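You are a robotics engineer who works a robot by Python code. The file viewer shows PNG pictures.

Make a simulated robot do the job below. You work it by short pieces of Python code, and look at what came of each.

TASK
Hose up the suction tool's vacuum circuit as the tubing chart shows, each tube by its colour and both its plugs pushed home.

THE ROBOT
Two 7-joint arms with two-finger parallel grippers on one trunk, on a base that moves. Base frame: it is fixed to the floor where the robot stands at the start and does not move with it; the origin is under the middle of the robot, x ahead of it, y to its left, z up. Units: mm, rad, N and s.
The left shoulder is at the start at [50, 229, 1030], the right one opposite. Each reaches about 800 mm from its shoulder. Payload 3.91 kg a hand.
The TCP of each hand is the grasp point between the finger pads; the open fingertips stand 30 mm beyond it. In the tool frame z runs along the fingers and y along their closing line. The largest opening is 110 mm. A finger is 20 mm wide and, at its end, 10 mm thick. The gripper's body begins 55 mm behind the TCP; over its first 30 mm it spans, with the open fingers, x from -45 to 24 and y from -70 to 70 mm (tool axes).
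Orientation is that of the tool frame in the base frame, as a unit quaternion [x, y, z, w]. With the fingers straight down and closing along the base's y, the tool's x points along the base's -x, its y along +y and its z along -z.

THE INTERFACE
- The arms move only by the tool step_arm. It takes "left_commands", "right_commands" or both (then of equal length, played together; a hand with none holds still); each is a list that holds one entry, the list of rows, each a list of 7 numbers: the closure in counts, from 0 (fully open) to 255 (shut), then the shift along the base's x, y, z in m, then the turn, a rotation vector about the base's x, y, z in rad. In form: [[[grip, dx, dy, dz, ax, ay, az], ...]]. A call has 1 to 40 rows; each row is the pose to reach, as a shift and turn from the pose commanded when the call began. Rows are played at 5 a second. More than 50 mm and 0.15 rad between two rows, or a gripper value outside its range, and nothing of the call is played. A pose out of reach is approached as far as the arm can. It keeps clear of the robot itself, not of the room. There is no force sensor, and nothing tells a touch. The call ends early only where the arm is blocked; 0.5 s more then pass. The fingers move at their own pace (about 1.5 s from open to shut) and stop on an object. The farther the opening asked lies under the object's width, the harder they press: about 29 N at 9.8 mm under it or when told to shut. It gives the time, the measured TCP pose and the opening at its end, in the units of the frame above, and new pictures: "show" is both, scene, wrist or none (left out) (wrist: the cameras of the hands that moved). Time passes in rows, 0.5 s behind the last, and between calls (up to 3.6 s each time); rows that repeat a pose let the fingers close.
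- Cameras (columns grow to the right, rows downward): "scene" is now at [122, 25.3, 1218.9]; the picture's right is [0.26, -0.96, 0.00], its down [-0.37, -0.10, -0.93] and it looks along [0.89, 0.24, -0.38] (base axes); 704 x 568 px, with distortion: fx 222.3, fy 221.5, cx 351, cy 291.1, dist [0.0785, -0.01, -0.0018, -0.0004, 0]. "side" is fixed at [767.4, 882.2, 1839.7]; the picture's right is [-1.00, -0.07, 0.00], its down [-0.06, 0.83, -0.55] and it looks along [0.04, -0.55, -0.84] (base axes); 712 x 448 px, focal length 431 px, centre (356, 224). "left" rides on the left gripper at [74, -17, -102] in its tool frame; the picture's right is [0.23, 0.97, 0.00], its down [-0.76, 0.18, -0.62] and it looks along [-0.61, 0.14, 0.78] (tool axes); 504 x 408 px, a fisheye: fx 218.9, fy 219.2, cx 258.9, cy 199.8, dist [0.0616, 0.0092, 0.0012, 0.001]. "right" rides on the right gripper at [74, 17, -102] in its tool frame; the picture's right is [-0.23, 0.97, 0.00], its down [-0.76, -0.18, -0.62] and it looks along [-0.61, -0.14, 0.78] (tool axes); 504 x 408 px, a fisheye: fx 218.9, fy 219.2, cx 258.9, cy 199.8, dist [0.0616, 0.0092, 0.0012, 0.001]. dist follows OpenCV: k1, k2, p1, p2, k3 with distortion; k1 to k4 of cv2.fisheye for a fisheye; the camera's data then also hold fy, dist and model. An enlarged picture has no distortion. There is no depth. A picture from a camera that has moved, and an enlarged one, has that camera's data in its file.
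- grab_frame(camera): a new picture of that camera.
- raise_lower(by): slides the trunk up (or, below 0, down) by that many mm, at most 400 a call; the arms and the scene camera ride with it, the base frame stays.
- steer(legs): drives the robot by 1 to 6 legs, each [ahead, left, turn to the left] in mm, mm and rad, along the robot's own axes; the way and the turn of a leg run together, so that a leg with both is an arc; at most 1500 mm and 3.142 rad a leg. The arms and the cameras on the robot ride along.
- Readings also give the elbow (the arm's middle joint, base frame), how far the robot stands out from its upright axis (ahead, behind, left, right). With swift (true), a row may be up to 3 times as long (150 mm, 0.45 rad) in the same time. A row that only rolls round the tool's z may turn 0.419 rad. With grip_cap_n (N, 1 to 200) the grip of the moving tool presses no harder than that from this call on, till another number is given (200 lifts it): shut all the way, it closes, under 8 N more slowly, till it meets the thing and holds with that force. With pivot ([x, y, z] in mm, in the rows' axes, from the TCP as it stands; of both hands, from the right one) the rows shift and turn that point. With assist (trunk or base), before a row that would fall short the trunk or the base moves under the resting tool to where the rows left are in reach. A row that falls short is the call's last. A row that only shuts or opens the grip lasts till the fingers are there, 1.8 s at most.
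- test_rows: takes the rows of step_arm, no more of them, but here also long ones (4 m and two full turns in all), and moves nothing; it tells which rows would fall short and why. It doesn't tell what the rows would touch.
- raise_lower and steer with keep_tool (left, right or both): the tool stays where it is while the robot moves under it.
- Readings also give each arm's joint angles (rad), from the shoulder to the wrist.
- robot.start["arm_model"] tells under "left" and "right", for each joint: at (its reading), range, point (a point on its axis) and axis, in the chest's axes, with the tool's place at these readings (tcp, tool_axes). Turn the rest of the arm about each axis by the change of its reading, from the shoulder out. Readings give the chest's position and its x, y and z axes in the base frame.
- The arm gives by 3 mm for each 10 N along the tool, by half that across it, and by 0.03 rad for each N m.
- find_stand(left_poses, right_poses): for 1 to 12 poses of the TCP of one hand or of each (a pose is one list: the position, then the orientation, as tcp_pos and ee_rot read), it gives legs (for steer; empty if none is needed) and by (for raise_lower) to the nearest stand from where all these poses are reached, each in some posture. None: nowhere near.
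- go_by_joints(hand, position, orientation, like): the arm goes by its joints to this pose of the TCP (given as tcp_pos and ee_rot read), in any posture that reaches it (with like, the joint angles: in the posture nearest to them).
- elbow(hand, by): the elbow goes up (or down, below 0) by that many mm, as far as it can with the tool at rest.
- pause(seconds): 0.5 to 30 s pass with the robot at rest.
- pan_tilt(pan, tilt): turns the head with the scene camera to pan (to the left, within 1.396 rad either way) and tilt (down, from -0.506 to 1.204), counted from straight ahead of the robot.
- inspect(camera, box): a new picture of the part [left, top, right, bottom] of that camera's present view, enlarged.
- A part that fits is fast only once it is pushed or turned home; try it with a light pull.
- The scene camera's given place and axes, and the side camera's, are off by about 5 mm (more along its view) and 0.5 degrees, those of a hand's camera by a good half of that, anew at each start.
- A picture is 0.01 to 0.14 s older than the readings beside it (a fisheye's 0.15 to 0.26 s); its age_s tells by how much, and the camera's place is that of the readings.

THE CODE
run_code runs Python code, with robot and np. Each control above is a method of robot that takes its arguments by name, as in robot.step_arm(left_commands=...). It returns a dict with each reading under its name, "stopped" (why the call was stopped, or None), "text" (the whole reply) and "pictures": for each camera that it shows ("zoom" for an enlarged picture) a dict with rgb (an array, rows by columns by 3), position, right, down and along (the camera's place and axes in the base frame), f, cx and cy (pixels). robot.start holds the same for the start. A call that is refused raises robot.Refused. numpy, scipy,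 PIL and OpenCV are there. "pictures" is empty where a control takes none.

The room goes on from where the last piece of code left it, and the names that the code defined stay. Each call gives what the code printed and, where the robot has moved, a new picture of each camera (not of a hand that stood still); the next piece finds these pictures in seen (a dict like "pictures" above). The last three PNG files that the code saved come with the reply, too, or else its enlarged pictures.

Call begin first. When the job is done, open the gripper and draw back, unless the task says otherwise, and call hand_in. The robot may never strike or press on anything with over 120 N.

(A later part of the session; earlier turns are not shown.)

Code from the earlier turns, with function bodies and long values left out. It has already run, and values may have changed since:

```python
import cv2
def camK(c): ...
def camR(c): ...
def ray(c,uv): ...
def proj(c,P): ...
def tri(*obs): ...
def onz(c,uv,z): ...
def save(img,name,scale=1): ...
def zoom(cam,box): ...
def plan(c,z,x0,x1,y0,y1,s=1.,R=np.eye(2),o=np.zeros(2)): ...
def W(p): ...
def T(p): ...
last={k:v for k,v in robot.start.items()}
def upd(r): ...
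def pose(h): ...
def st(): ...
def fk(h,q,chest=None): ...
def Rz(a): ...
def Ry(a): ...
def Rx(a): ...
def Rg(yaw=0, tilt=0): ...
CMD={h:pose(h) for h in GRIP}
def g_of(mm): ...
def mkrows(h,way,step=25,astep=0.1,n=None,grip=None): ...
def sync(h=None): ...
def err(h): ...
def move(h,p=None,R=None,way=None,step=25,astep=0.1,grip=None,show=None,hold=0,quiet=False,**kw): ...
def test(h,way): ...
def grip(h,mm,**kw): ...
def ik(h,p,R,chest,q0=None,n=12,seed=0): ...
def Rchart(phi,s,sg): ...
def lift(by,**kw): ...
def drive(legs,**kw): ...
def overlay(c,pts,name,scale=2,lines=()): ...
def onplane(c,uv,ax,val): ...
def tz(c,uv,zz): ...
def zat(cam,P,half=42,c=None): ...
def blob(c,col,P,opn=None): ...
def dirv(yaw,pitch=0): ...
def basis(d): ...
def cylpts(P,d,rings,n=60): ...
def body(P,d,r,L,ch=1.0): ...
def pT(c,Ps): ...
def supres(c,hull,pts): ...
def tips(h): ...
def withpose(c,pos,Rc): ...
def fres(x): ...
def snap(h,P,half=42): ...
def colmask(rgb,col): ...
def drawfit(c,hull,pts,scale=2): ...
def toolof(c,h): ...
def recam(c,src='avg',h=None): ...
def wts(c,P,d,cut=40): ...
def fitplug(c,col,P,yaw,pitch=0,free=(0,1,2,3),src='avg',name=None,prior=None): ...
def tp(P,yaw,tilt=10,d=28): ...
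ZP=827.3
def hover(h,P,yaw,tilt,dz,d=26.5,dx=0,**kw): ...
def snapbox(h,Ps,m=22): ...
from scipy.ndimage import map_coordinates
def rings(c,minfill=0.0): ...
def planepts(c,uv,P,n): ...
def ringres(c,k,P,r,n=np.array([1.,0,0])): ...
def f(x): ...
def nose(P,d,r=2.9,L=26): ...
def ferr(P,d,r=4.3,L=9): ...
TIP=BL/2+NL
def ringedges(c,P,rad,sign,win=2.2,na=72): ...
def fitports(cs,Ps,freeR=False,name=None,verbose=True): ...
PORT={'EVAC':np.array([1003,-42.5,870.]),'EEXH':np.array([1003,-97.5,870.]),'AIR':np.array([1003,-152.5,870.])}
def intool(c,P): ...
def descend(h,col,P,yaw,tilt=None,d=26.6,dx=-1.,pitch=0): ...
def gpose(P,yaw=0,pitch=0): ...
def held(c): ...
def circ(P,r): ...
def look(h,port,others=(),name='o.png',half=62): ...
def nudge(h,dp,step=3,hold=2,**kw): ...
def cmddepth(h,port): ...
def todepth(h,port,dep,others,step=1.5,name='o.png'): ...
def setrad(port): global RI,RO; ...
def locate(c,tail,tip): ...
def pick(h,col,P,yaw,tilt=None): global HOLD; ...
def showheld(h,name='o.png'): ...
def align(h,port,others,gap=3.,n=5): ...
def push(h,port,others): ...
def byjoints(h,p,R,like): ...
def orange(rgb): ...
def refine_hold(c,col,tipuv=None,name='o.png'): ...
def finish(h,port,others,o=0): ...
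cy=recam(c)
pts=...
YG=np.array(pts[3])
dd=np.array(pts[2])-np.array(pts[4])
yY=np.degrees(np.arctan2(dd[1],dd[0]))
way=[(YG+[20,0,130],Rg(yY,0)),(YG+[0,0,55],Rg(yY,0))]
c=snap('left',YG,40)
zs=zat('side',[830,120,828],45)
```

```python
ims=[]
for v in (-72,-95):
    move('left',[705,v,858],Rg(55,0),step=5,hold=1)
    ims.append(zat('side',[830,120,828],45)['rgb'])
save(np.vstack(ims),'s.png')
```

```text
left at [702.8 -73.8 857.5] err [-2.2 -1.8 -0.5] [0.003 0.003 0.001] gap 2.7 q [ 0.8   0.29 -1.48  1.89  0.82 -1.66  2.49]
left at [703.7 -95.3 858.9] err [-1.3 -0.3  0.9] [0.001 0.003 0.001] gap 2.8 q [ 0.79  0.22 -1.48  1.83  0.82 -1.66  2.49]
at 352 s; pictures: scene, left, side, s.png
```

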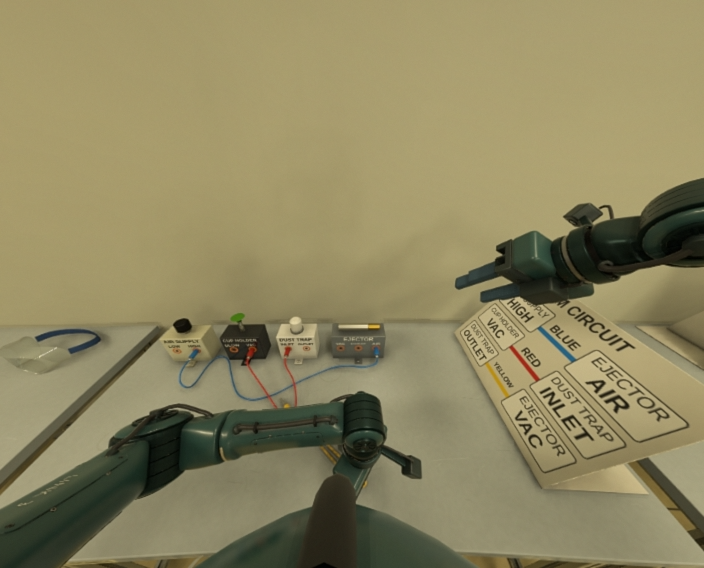

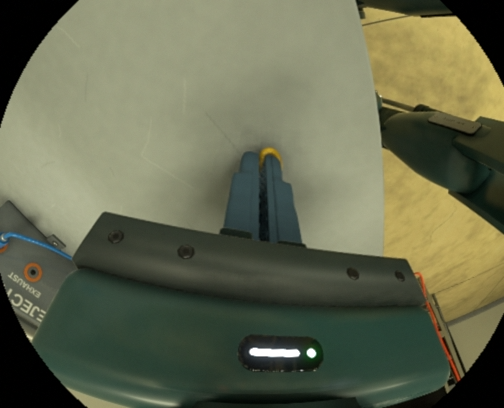

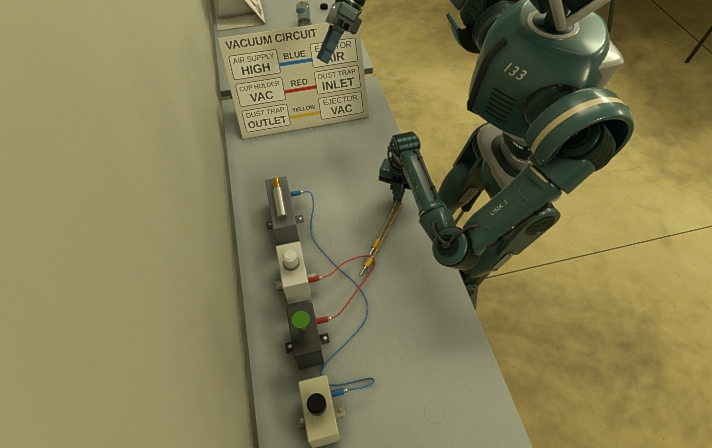

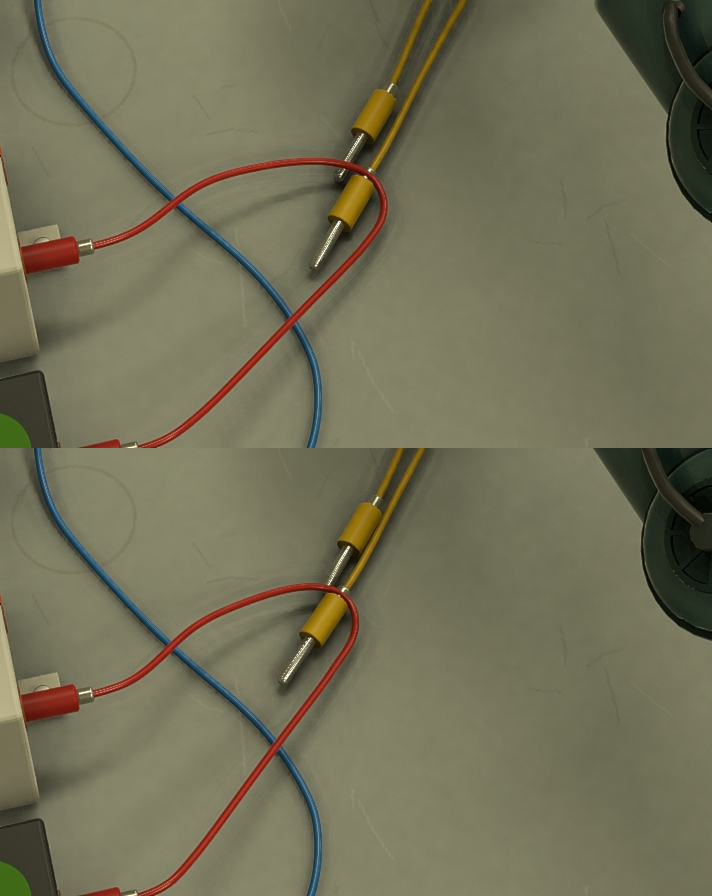

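```python
move('left',[702,-62,853],Rg(55,0),step=5,hold=1)
grip('left',8,quiet=True); grip('left',16,quiet=True)
move('left',way=[([702,-62,900],None),([790,80,930],Rg(40,5))],step=20,hold=2)
grip('left',70,quiet=True)
c=snap('left',[830,120,828],70); save(c['rgb'],'a.png',2); cy=recam(c)
zs=zat('side',[800,90,828],55); save(zs['rgb'],'s.png')
```

```text
left at [701.3 -63.4 853.5] err [-0.7 -1.4  0.5] [-0.001  0.002 -0.002] gap 2.7 q [ 0.79  0.33 -1.48  1.91  0.82 -1.64  2.48]
left at [788.2  79.  932.7] err [-1.8 -1.   2.7] [-0.003  0.002 -0.001] gap 15.3 q [ 1.    0.74 -1.35  2.05  1.04 -1.64  1.95]
at 360 s; pictures: scene, left, side, a.png, s.png
```

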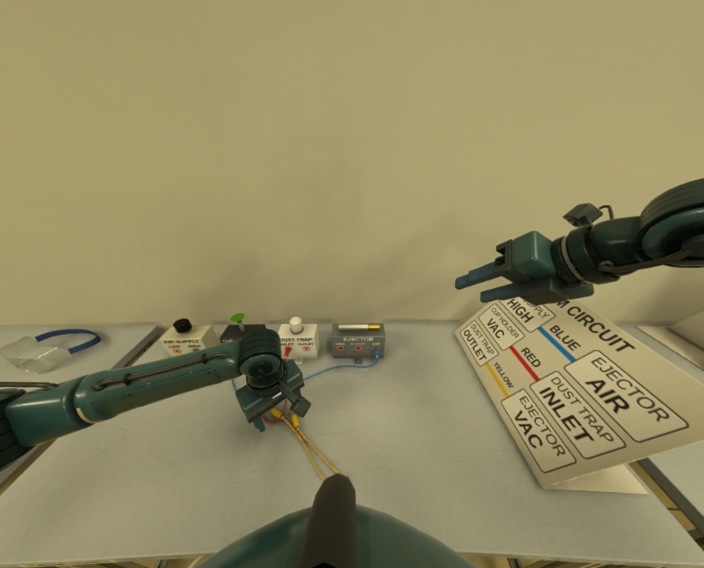

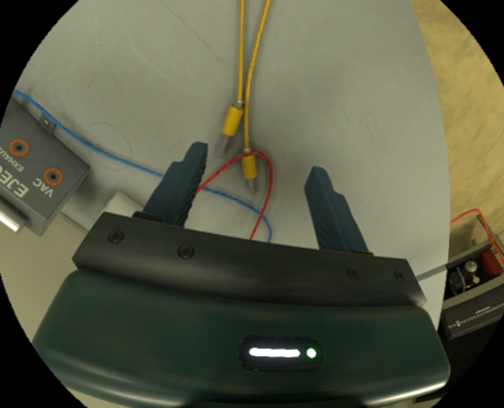

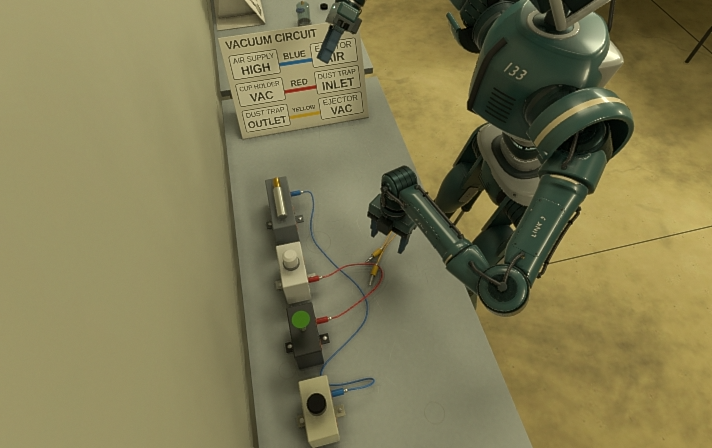

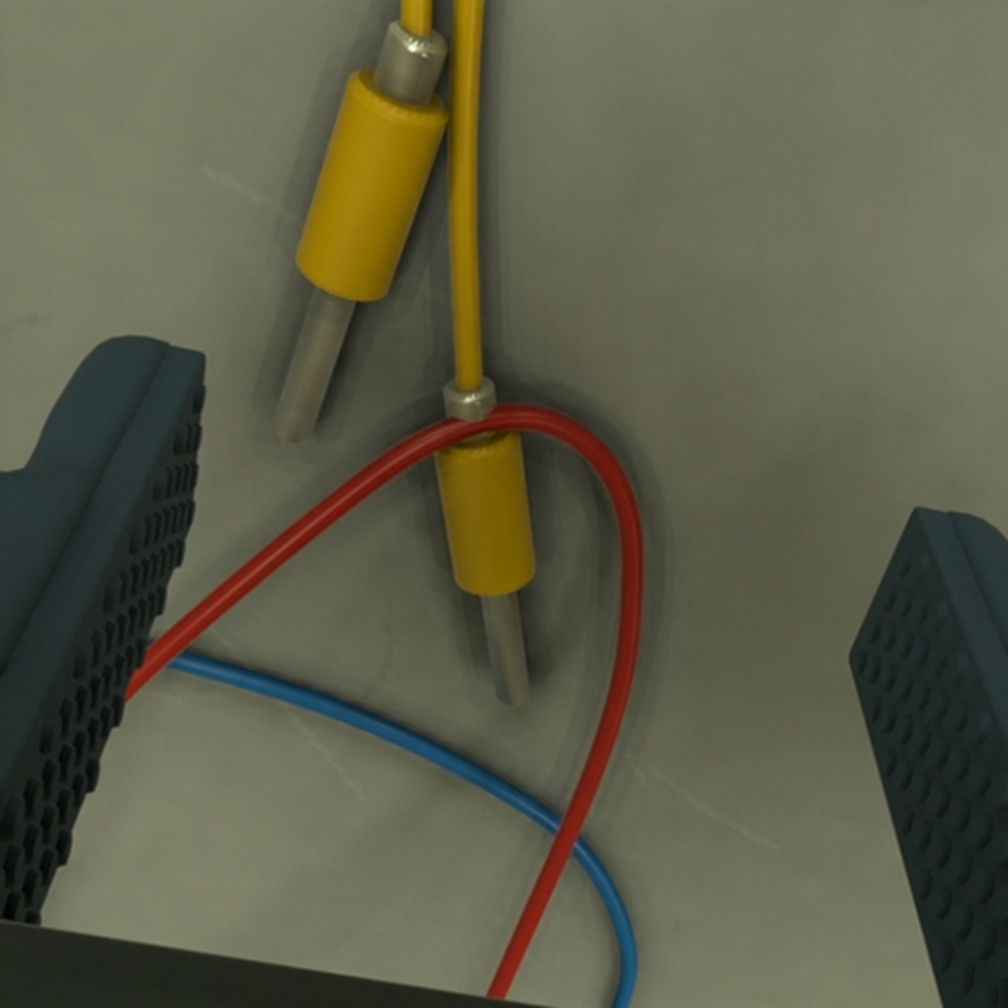

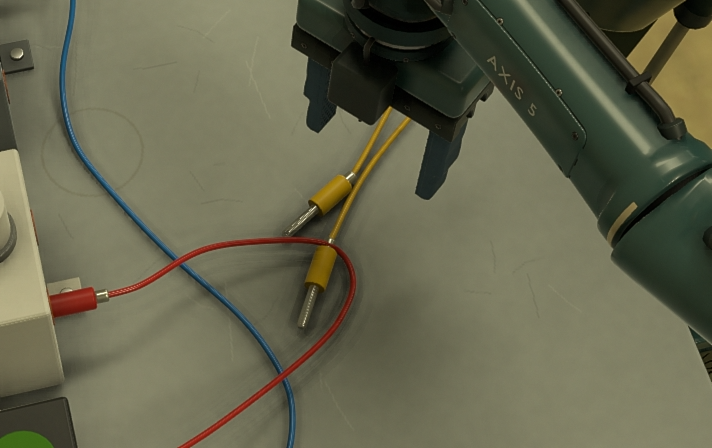

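```python
move('left',[770,170,925],Rg(25,5),hold=3)
c=snap('left',[840,150,828],60); cy2=recam(c); save(c['rgb'],'a.png',2)
def strand3d(c1,uv,c2,col,zr=(818,880)):
    m=cv2.distanceTransform(colmask(c2['rgb'],col),cv2.DIST_L2,5); m=cv2.GaussianBlur(m,(0,0),1.5)
    zs_=np.arange(*zr,0.25); P=np.array([tz(c1,uv,z) for z in zs_]); u=pT(c2,P); v=map_coordinates(m,[u[:,1],u[:,0]],order=1)
    return P[np.argmax(v)],v.max()
for uv in [(600,460),(630,540),(628,640),(612,720),(592,780),(540,905),(400,460),(300,535)]:
    print(uv,*strand3d(cy,(uv[0]/2,uv[1]/2),cy2,'red'))
print('nose tip',tz(cy,(515/2,700/2),ZP),'sleeve',tz(cy,(487/2,515/2),ZP),'blue',tz(cy,(575/2,840/2),822.5))
```

```text
left at [771.4 166.3 925.4] err [ 1.4 -3.7  0.4] [ 0.    -0.003  0.001] gap 70.1 q [ 0.95  1.05 -1.34  2.15  1.06 -1.47  1.53]
(600, 460) [802.8 107.4 847. ] 8.077262
(630, 540) [795.2 103.  877.8] 8.2838335
(628, 640) [827.1 150.  828.5] 5.9914393
(612, 720) [838.5 161.2 832.2] 5.722686
(592, 780) [848.7 169.1 835.2] 5.412765
(540, 905) [872.2 184.5 843.5] 4.861886
(400, 460) [832.8  96.  833.8] 7.7226744
(300, 535) [851.5  94.6 839.8] 7.417834
nose tip [852.7 150.4 827.3] sleeve [831.3 115.3 827.3] blue [869.3 191.8 822.5]
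at 361 s; pictures: scene, left, side, a.png
```

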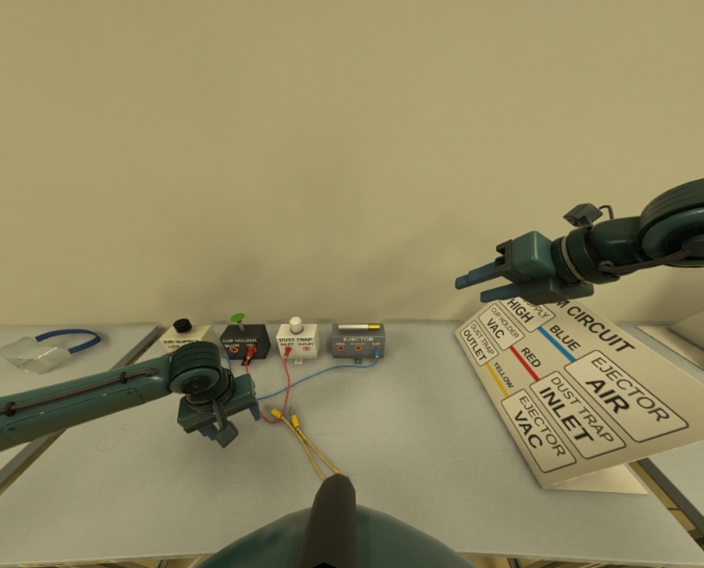

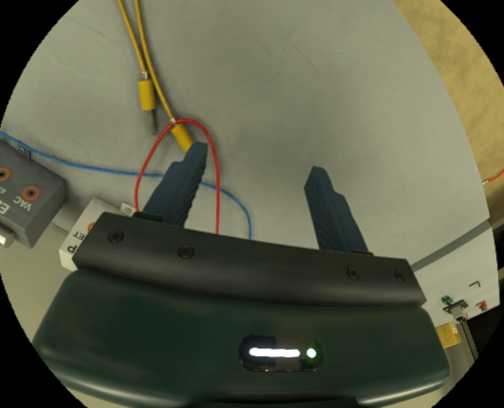

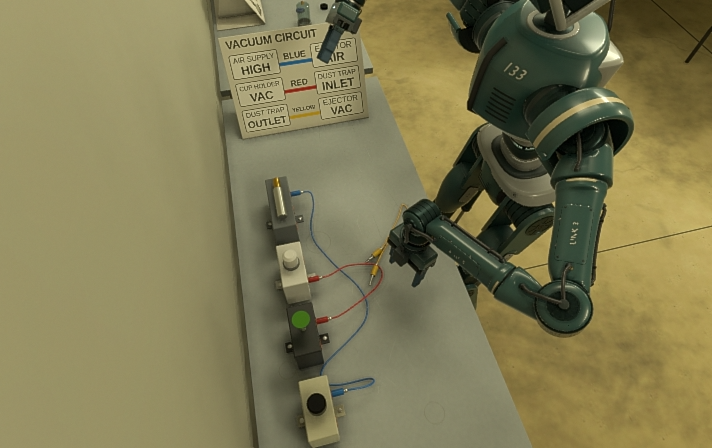

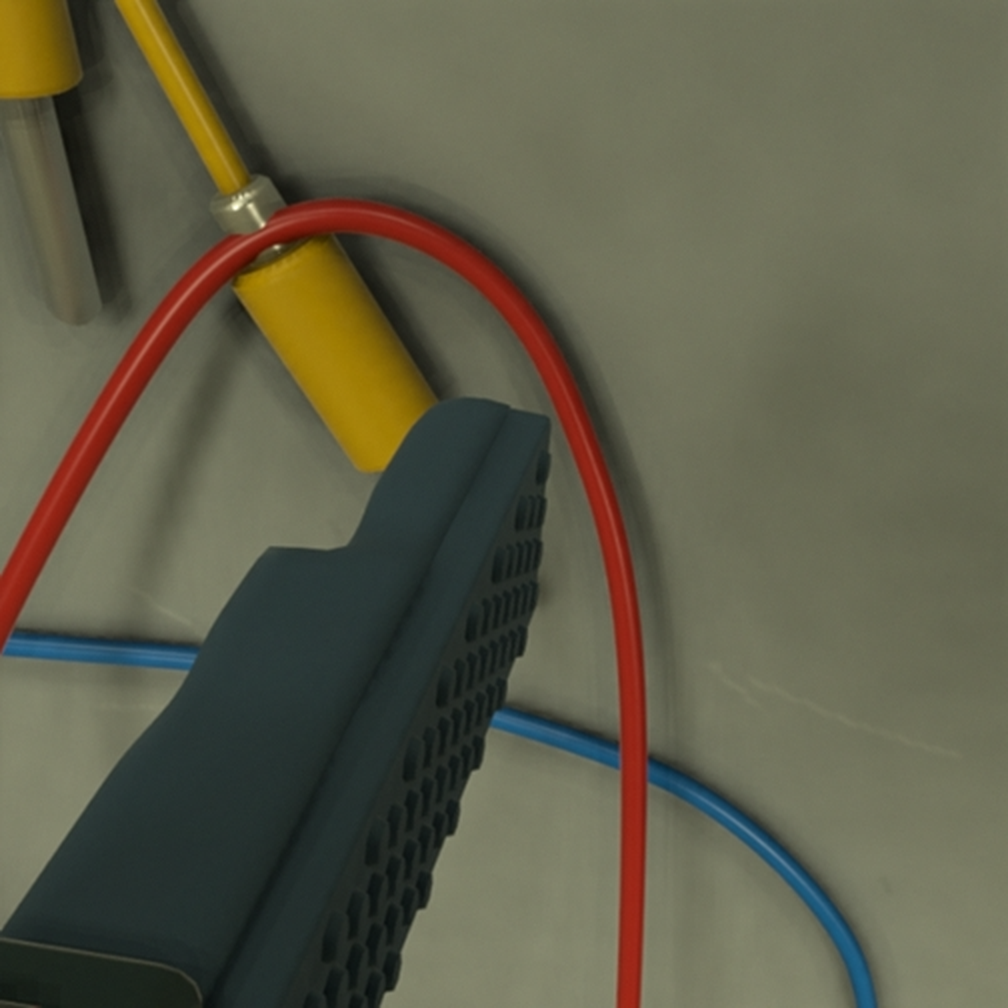

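```python
G=np.array([828,155.2,853.])
move('left',way=[(G+[0,0,50],Rg(44,0)),(G+[0,0,22],Rg(44,0))],step=15,grip=g_of(17),hold=3)
c=snap('left',[830,153,829],45); overlay(recam(c),[[827.1,150,828.5],[838.5,161.2,832.2]],'o.png',scale=1)
move('left',G,step=5,hold=2)
grip('left',7,quiet=True); move('left',grip=g_of(1.0),hold=3)
c=snap('left',[830,153,829],45); save(c['rgb'],'a.png',1.3)
assert last['left_finger_gap']>2.0
move('left',way=[(G+[-4,-5,15],None),(G+[-2,-3,50],None)],step=5,hold=2)
zs=zat('side',[830,130,828],50); save(zs['rgb'],'s.png')
```

```text
left at [826.4 154.8 876.2] err [-1.6 -0.4  1.2] [ 0.001  0.002 -0.   ] gap 17.4 q [ 0.93  0.86 -1.34  1.8   1.12 -1.41  1.69]
left at [827.2 153.2 853.9] err [-0.8 -2.   0.9] [ 0.001  0.002 -0.   ] gap 17.4 q [ 0.9   0.84 -1.35  1.75  1.09 -1.37  1.68]
left at [827.1 153.7 853.9] err [-0.9 -1.5  0.9] [ 0.001  0.002 -0.   ] gap 2.2 q [ 0.9   0.84 -1.35  1.75  1.09 -1.37  1.68]
left at [825.6 150.6 903.5] err [-0.4 -1.6  0.5] [ 0.001  0.002 -0.   ] gap 2.2 q [ 0.96  0.88 -1.3   1.86  1.15 -1.48  1.71]
at 370 s; pictures: scene, left, side, o.png, a.png, s.png
```

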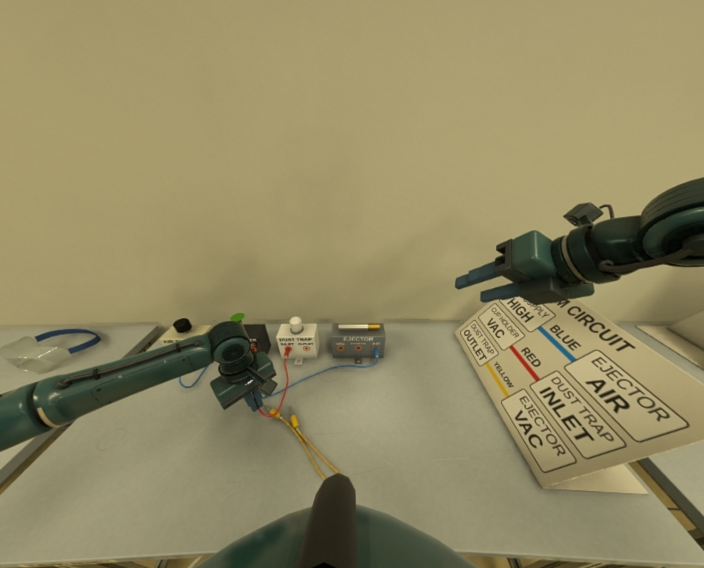

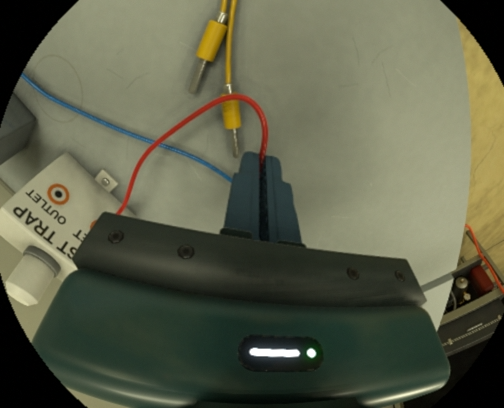

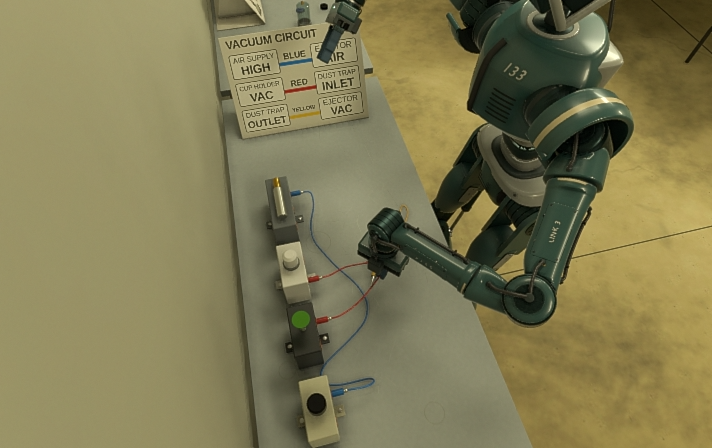

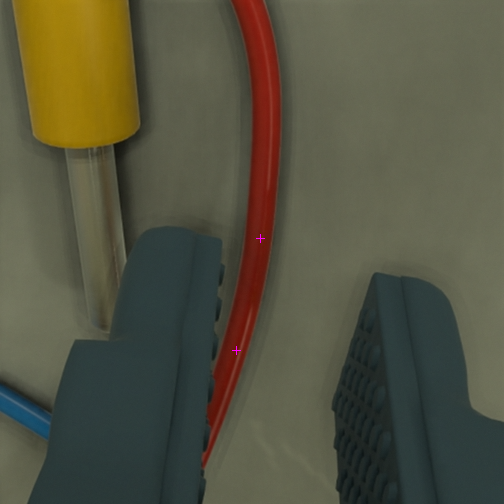

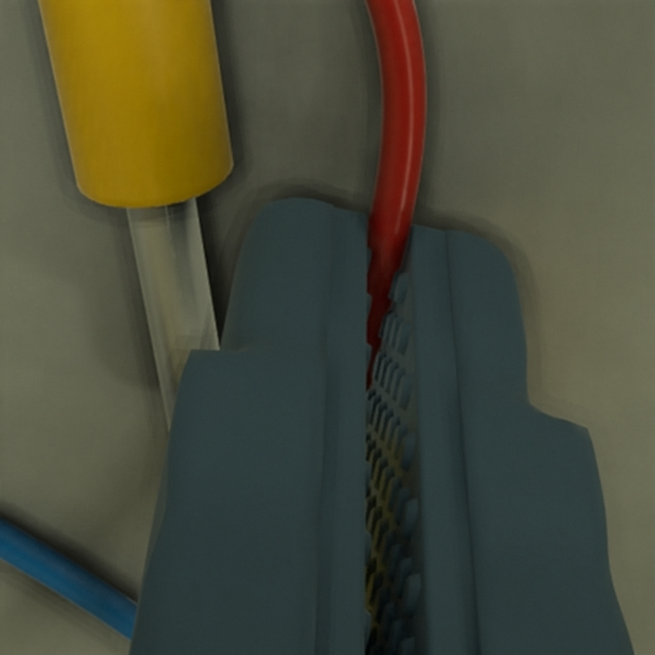

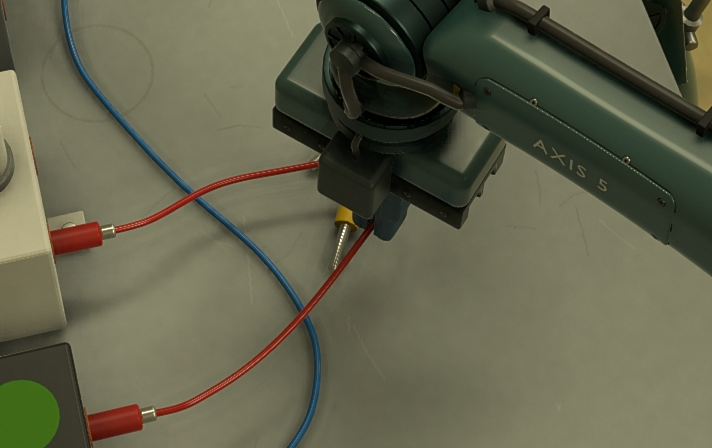

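```python
way=[([825,210,900],Rg(15,0)),([832,265,885],Rg(-12,0)),([835,268,859],Rg(-15,0))]
print(test('left',way)); move('left',way=way,step=10,hold=1)
grip('left',8,quiet=True); grip('left',18,quiet=True)
move('left',CMD['left'][0]+[0,0,70],step=12)
move('left',[790,70,935],Rg(45,10),step=20,grip=g_of(70),hold=2)
c=snap('left',[810,80,828],70); save(c['rgb'],'a.png',2); cy=recam(c)
```

```text
every row is in reach
left at [837.3 264.4 862.5] err [ 2.3 -3.6  3.5] [-0.013 -0.015  0.002] gap 2.8 q [ 0.94  1.07 -1.37  1.67  1.23 -1.23  0.37]
left at [835.1 264.9 928. ] err [ 0.1 -3.1 -1. ] [-0.003 -0.012  0.004] gap 18.6 q [ 1.05  1.14 -1.34  1.79  1.31 -1.37  0.39]
left at [787.9  69.9 938.1] err [-2.1 -0.1  3.1] [-0.004  0.004  0.001] gap 70.0 q [ 1.    0.67 -1.34  2.07  0.96 -1.74  2.09]
at 379 s; pictures: scene, left, side, a.png
```

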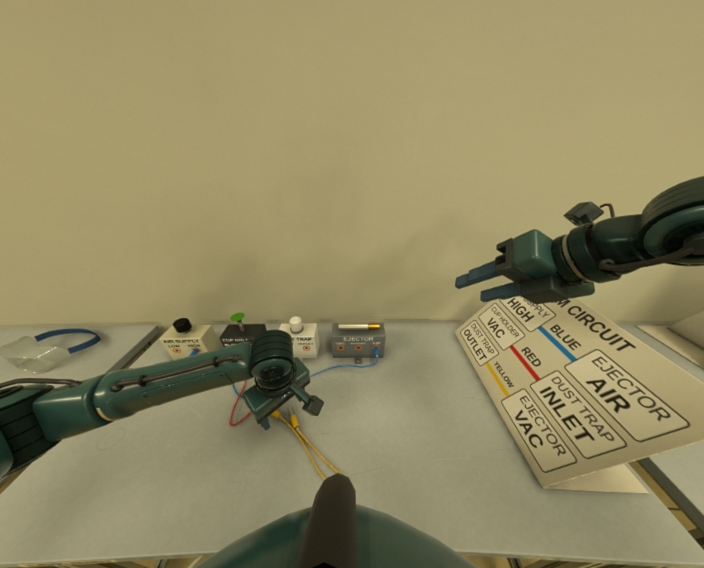

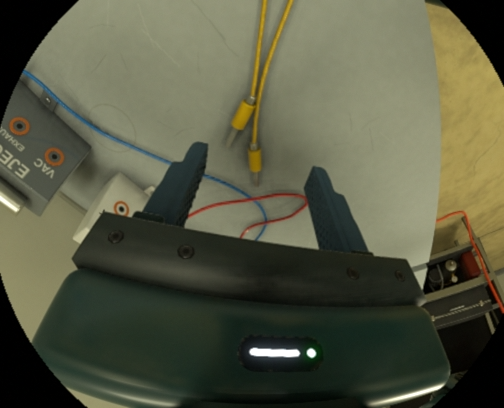

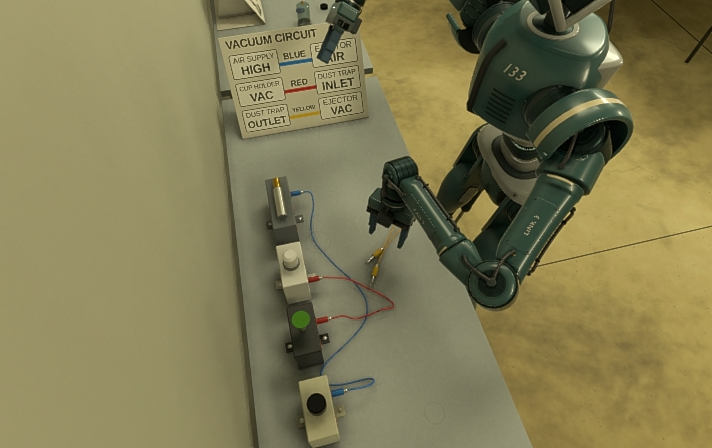

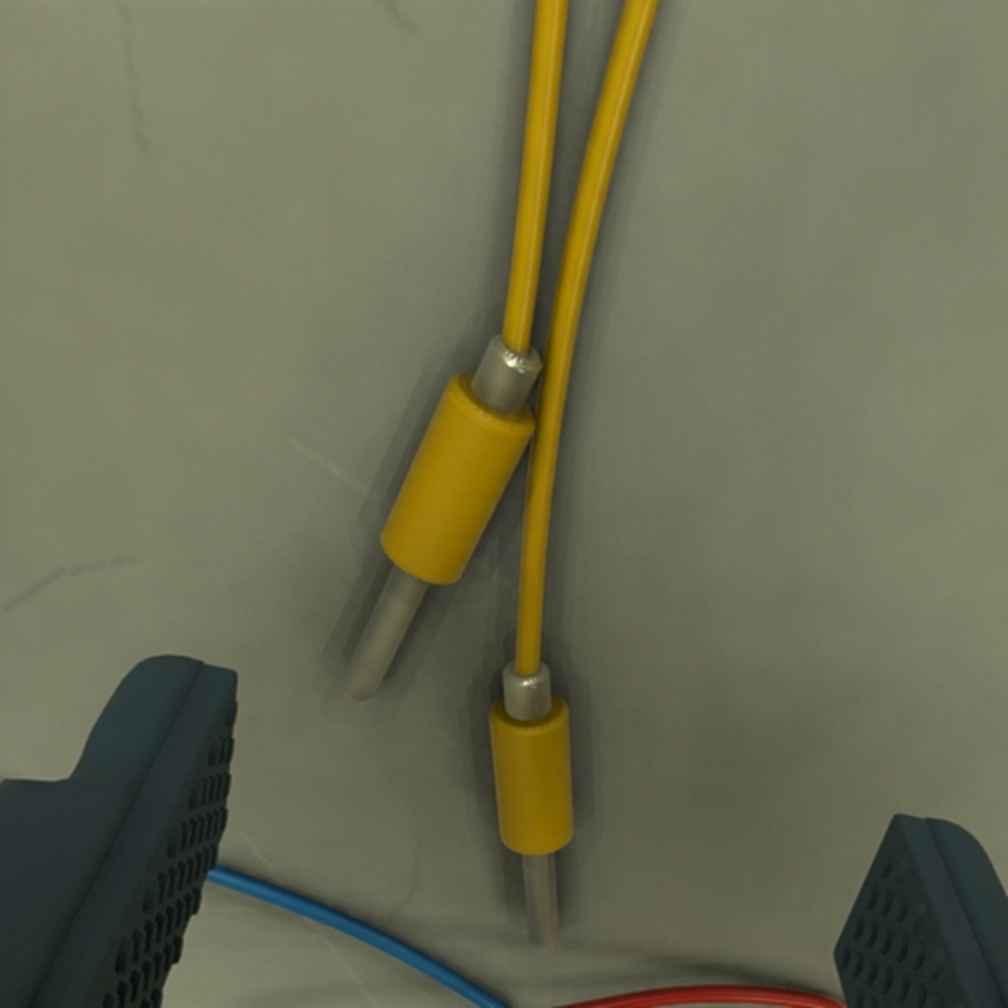

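```python
Y1,yy1,_=fitplug(c,'yellow',[831,115,ZP],58,name='a.png'); Y2,yy2,_=fitplug(c,'yellow',tz(cy,(457/2,480/2),ZP),28)
hover('left',Y1,yy1,15,28,step=15,grip=g_of(27))
c=snap('left',Y1,55); Y1,yy1,_=fitplug(c,'yellow',Y1,yy1,name='o.png')
```

```text
yellow P [830.3 118.1 823.9] yaw/pitch [60.4  0. ] res 0.148 in tool [-43.4   5.2 123.4]
yellow P [761.4  23.2 939.7] yaw/pitch [40.8  0. ] res 1.978 in tool [ 51.5 -12.9 -10.2]
left at [826.9 109.6 879. ] err [-0.  -2.6  1.5] [-0.001  0.    -0.002] gap 26.7 q [ 0.93  0.67 -1.38  1.84  0.82 -1.64  2.2 ]
yellow P [829.7 117.1 827. ] yaw/pitch [60.5  0. ] res 0.126 in tool [ 6.2  1.3 52.5]
at 381 s; pictures: scene, left, side, a.png, o.png
```

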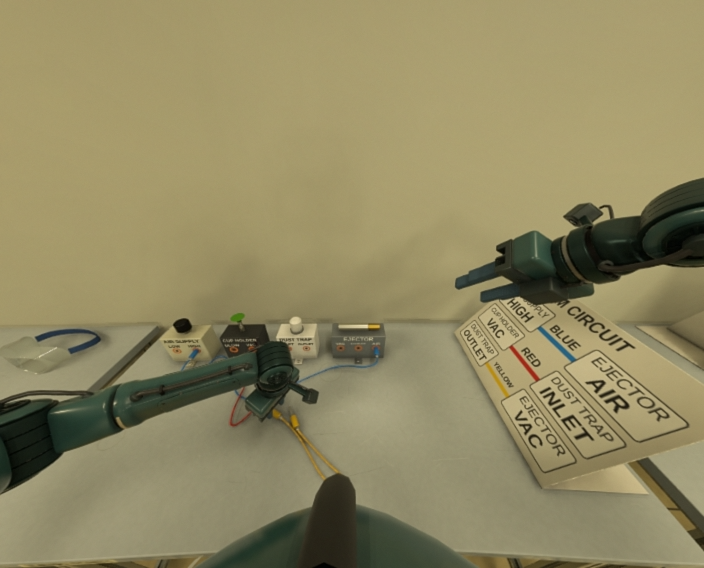

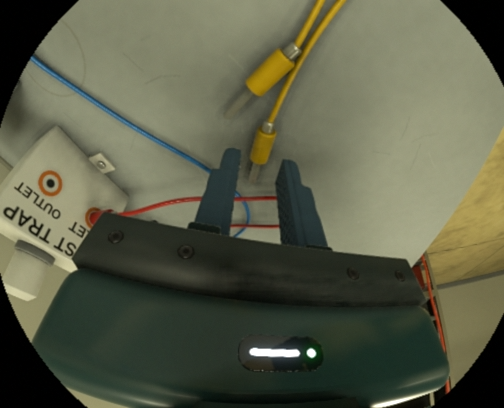

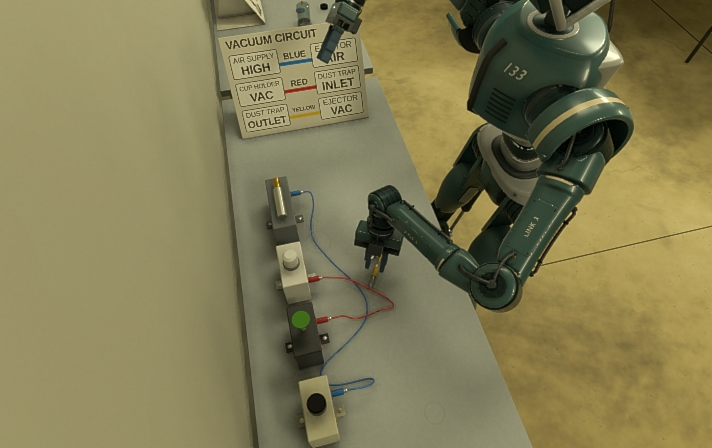

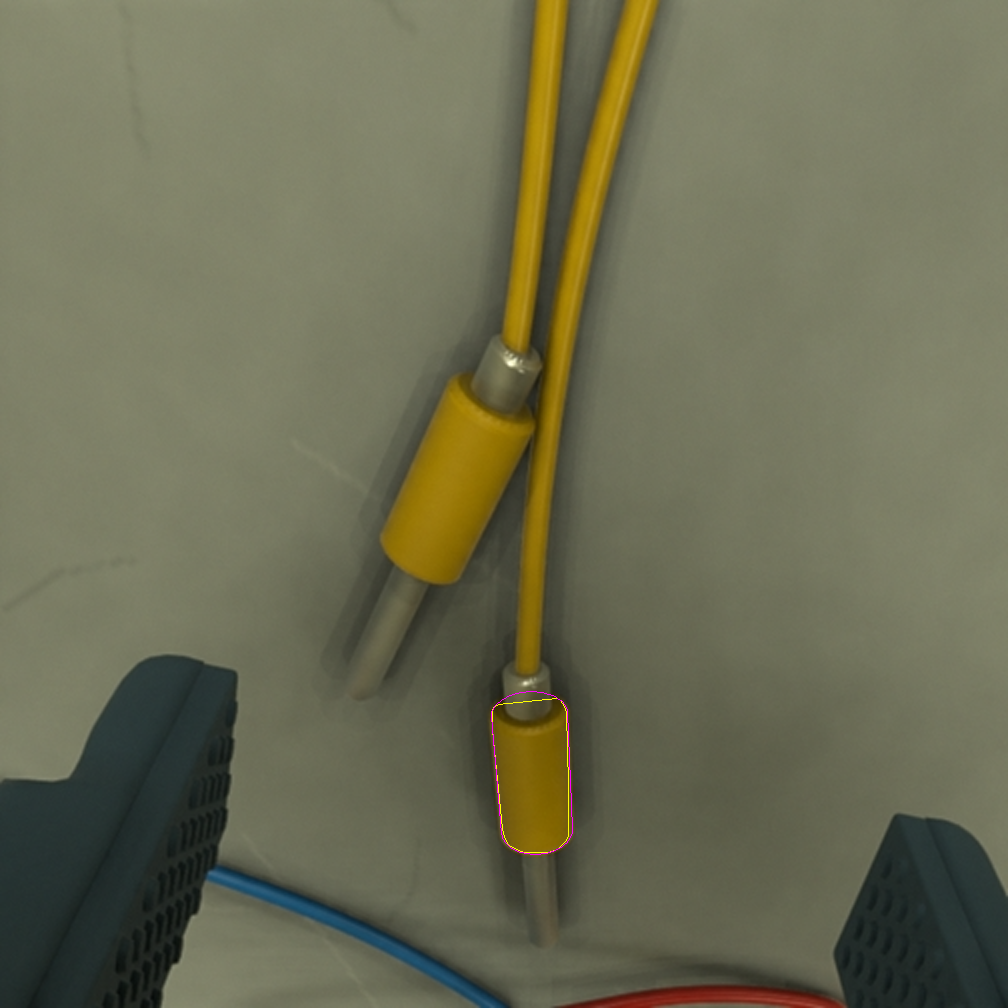

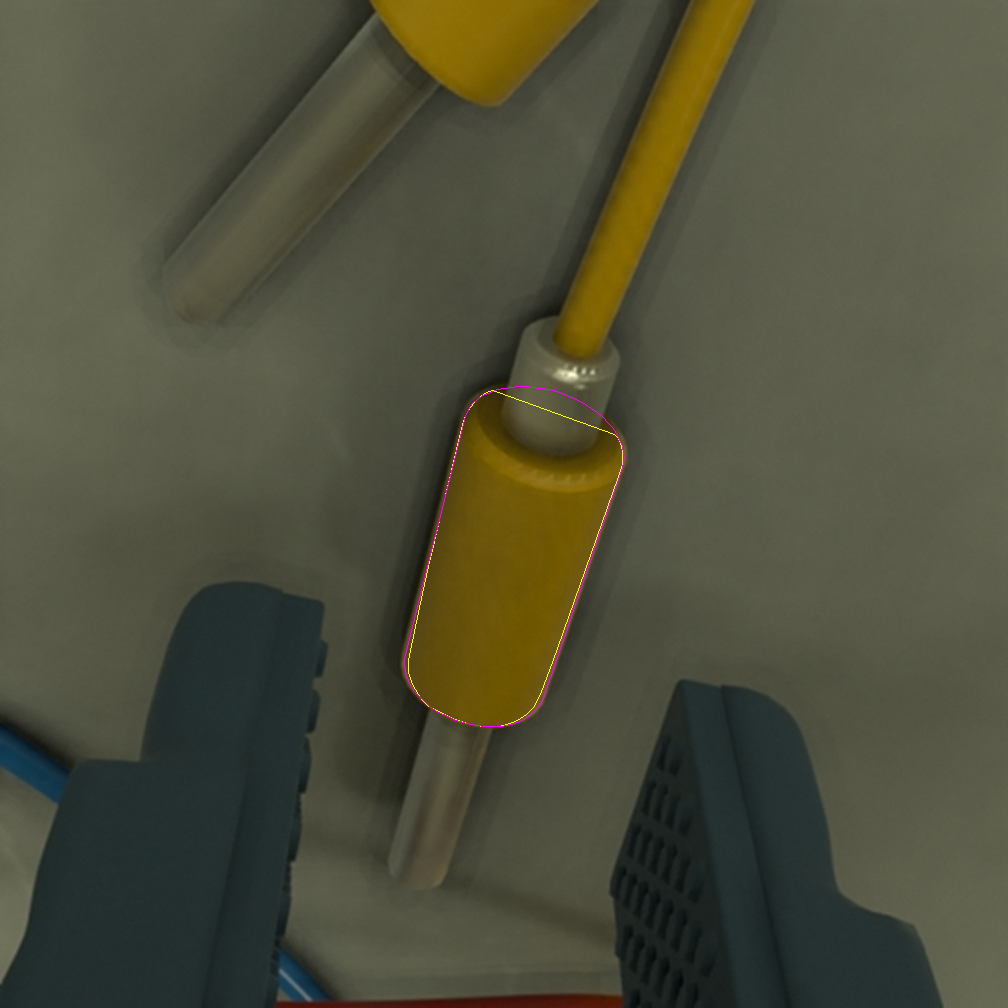

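```python
_cm=colmask
def colmask(rgb,col):
    if col!='yellow': return _cm(rgb,col)
    f=cv2.GaussianBlur(rgb.astype(np.float32),(0,0),0.8); r,g,b=f[...,0],f[...,1],f[...,2]
    return (((r-b)/(r+g+b+20)>0.24)&(g>0.62*r)).astype(np.uint8)
Y1,yy1=pick('left','yellow',Y1,yy1,15)
move('left',way=[gpose(Y1+[0,0,12],yy1),gpose([765,130,840],58),gpose([765,130,827.8],58)],step=8,hold=1)
grip('left',18,quiet=True); grip('left',29,quiet=True)
move('left',CMD['left'][0]+[0,0,50],step=12)
Y2=tz(cy,(457/2,480/2),ZP); yy2=28.
hover('left',Y2,yy2,18,35,step=15)
c=snap('left',Y2,60); save(c['rgb'],'a.png',1.5); Y2,yy2,_=fitplug(c,'yellow',Y2,yy2,name='o.png')
```

```text
yellow P [829.7 116.3 827.7] yaw/pitch [60.7  0. ] res 0.106 in tool [-0.2 -0.1 34.1]
yellow P [829.8 116.  826.7] yaw/pitch [60.5  0. ] res 0.113 in tool [-0.4 -0.4 28.4]
yellow P [829.  115.7 828.3] yaw/pitch [60.7  0. ] res 0.101 in tool [-0.9 -0.4 27.2]
left at [824.5 108.5 854.2] err [-2.  -2.1  1.8] [-0.     0.002  0.004] gap 12.6 q [ 0.88  0.65 -1.4   1.8   0.78 -1.6   2.2 ]
{'p': array([-0.854, -0.25 , 27.168]), 'd': array([-0.967,  0.   ,  0.256])}
left at [760.5 122.1 853.7] err [-0.2 -1.4 -0.1] [ 0.001 -0.     0.001] gap 12.5 q [ 0.81  0.78 -1.44  2.04  0.7  -1.61  2.29]
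left at [757.4 124.6 902.7] err [-3.2  1.1 -1.1] [ 0.001 -0.     0.001] gap 28.5 q [ 0.88  0.81 -1.4   2.15  0.8  -1.71  2.3 ]
left at [800.2  59.6 886.6] err [-1.4 -0.5 -0.9] [ 0.    -0.002  0.   ] gap 28.5 q [ 0.97  0.64 -1.53  2.    0.7  -1.59  1.88]
yellow P [814.5  53.3 827.1] yaw/pitch [-689.1    0. ] res 0.085 in tool [  9.6 -12.7  59.9]
at 394 s; pictures: scene, left, side, a.png, o.png
```

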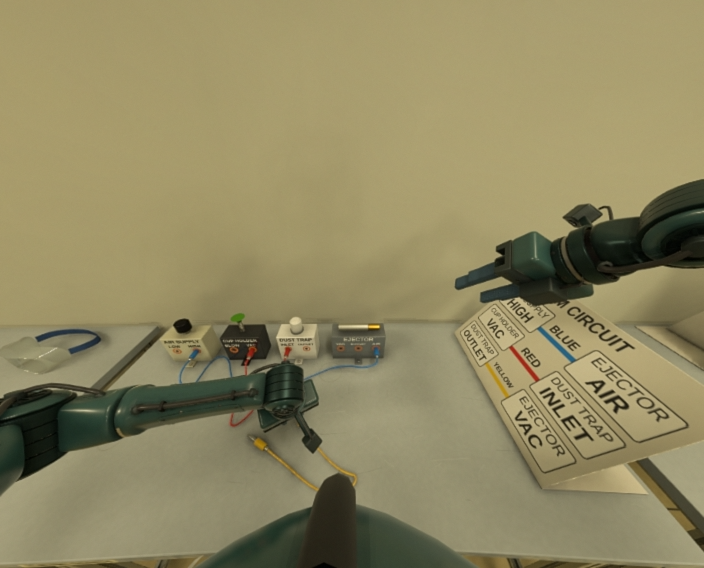

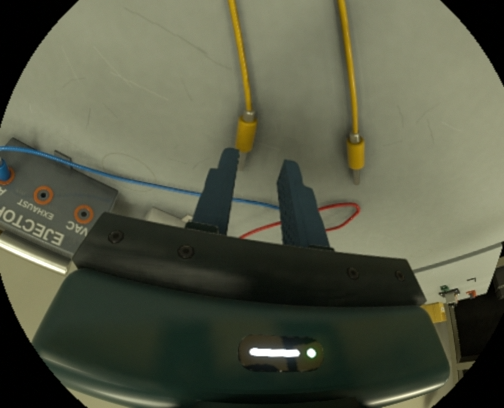

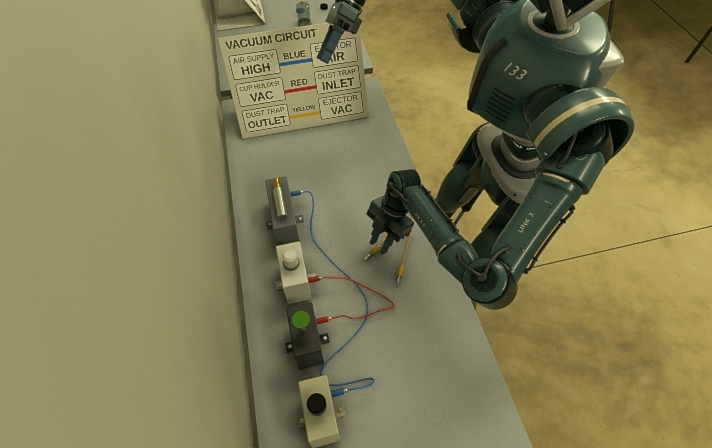

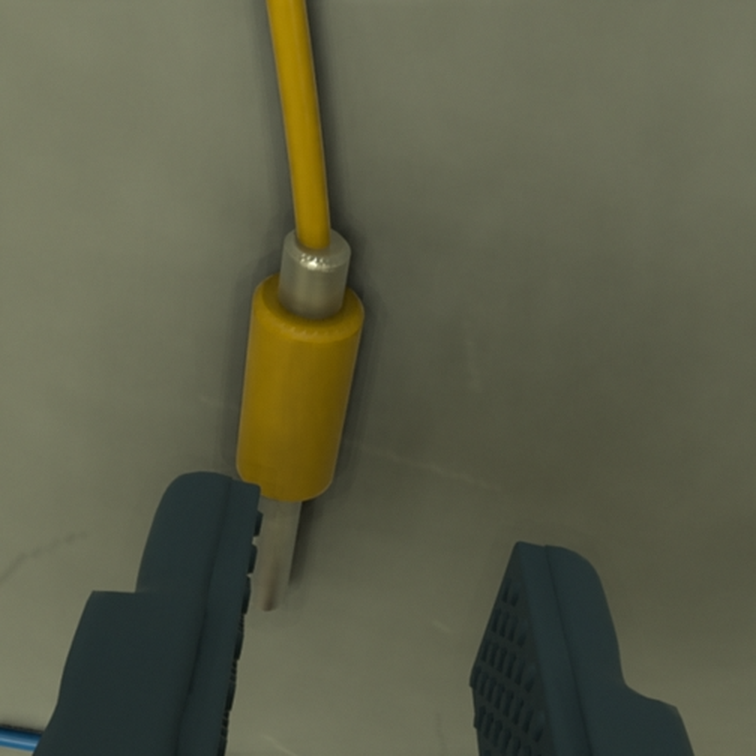

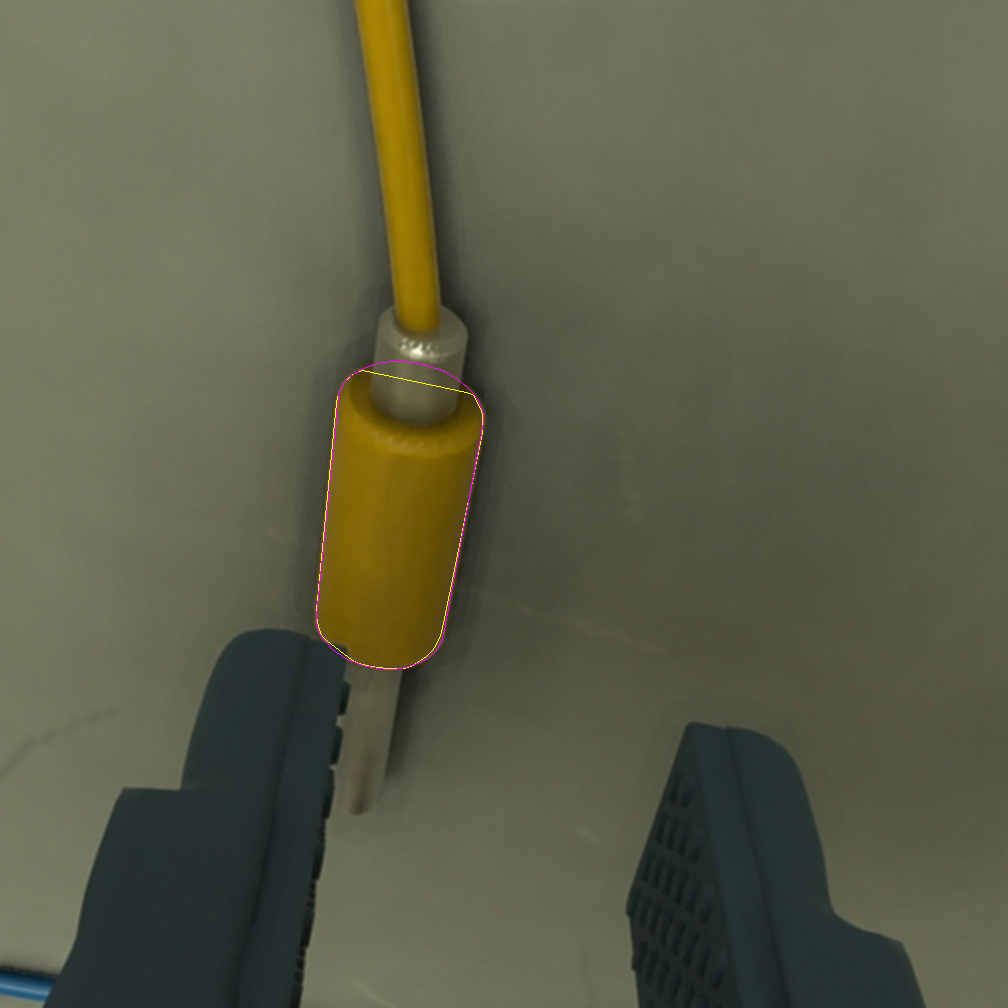

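```python
yy2=yy2%360
hover('left',Y2,yy2,18,20,step=10,quiet=True)
Y2,yy2=pick('left','yellow',Y2,yy2,18)
way=[gpose(Y2+[0,0,35],yy2),gpose([880,-20,872],10),gpose(PORT['EVAC']-[TIP+25,0,0],0)]
print(test('left',way+[gpose(PORT['EVAC']-[5,0,0],0)])); move('left',way=way,step=12,hold=2)
c=showheld('left'); H2=refine_hold(c,'yellow',name='a.png')
```

```text
yellow P [814.5  53.3 826.8] yaw/pitch [30.9  0. ] res 0.08 in tool [-0.6  1.1 33.6]
yellow P [814.2  53.3 827.9] yaw/pitch [31.  0.] res 0.098 in tool [ 0.6 -0.7 28.5]
yellow P [814.2  53.7 827.2] yaw/pitch [30.8  0. ] res 0.097 in tool [-1.8  0.  27.7]
yellow P [814.3  53.7 827.2] yaw/pitch [30.9  0. ] res 0.106 in tool [-1.1  0.4 27.2]
left at [806.1  48.9 852.4] err [-1.9 -0.9  0.5] [ 0.001 -0.001 -0.   ] gap 12.7 q [ 0.92  0.56 -1.54  1.88  0.65 -1.54  1.91]
{'p': array([-1.095, -0.25 , 27.208]), 'd': array([-0.951,  0.   ,  0.31 ])}
every row is in reach
left at [923.6 -42.4 896.4] err [-1.3 -0.2  0.9] [-0.001 -0.     0.003] gap 12.7 q [ 1.13  0.29 -1.52  1.46  0.86 -1.34  1.23]
up,along,y [ 0.12 -0.49  0.05] pitch 0.7 n0 [-0.31  0.   -0.95] res 0.74
at 405 s; pictures: scene, left, side, o.png, a.png
```

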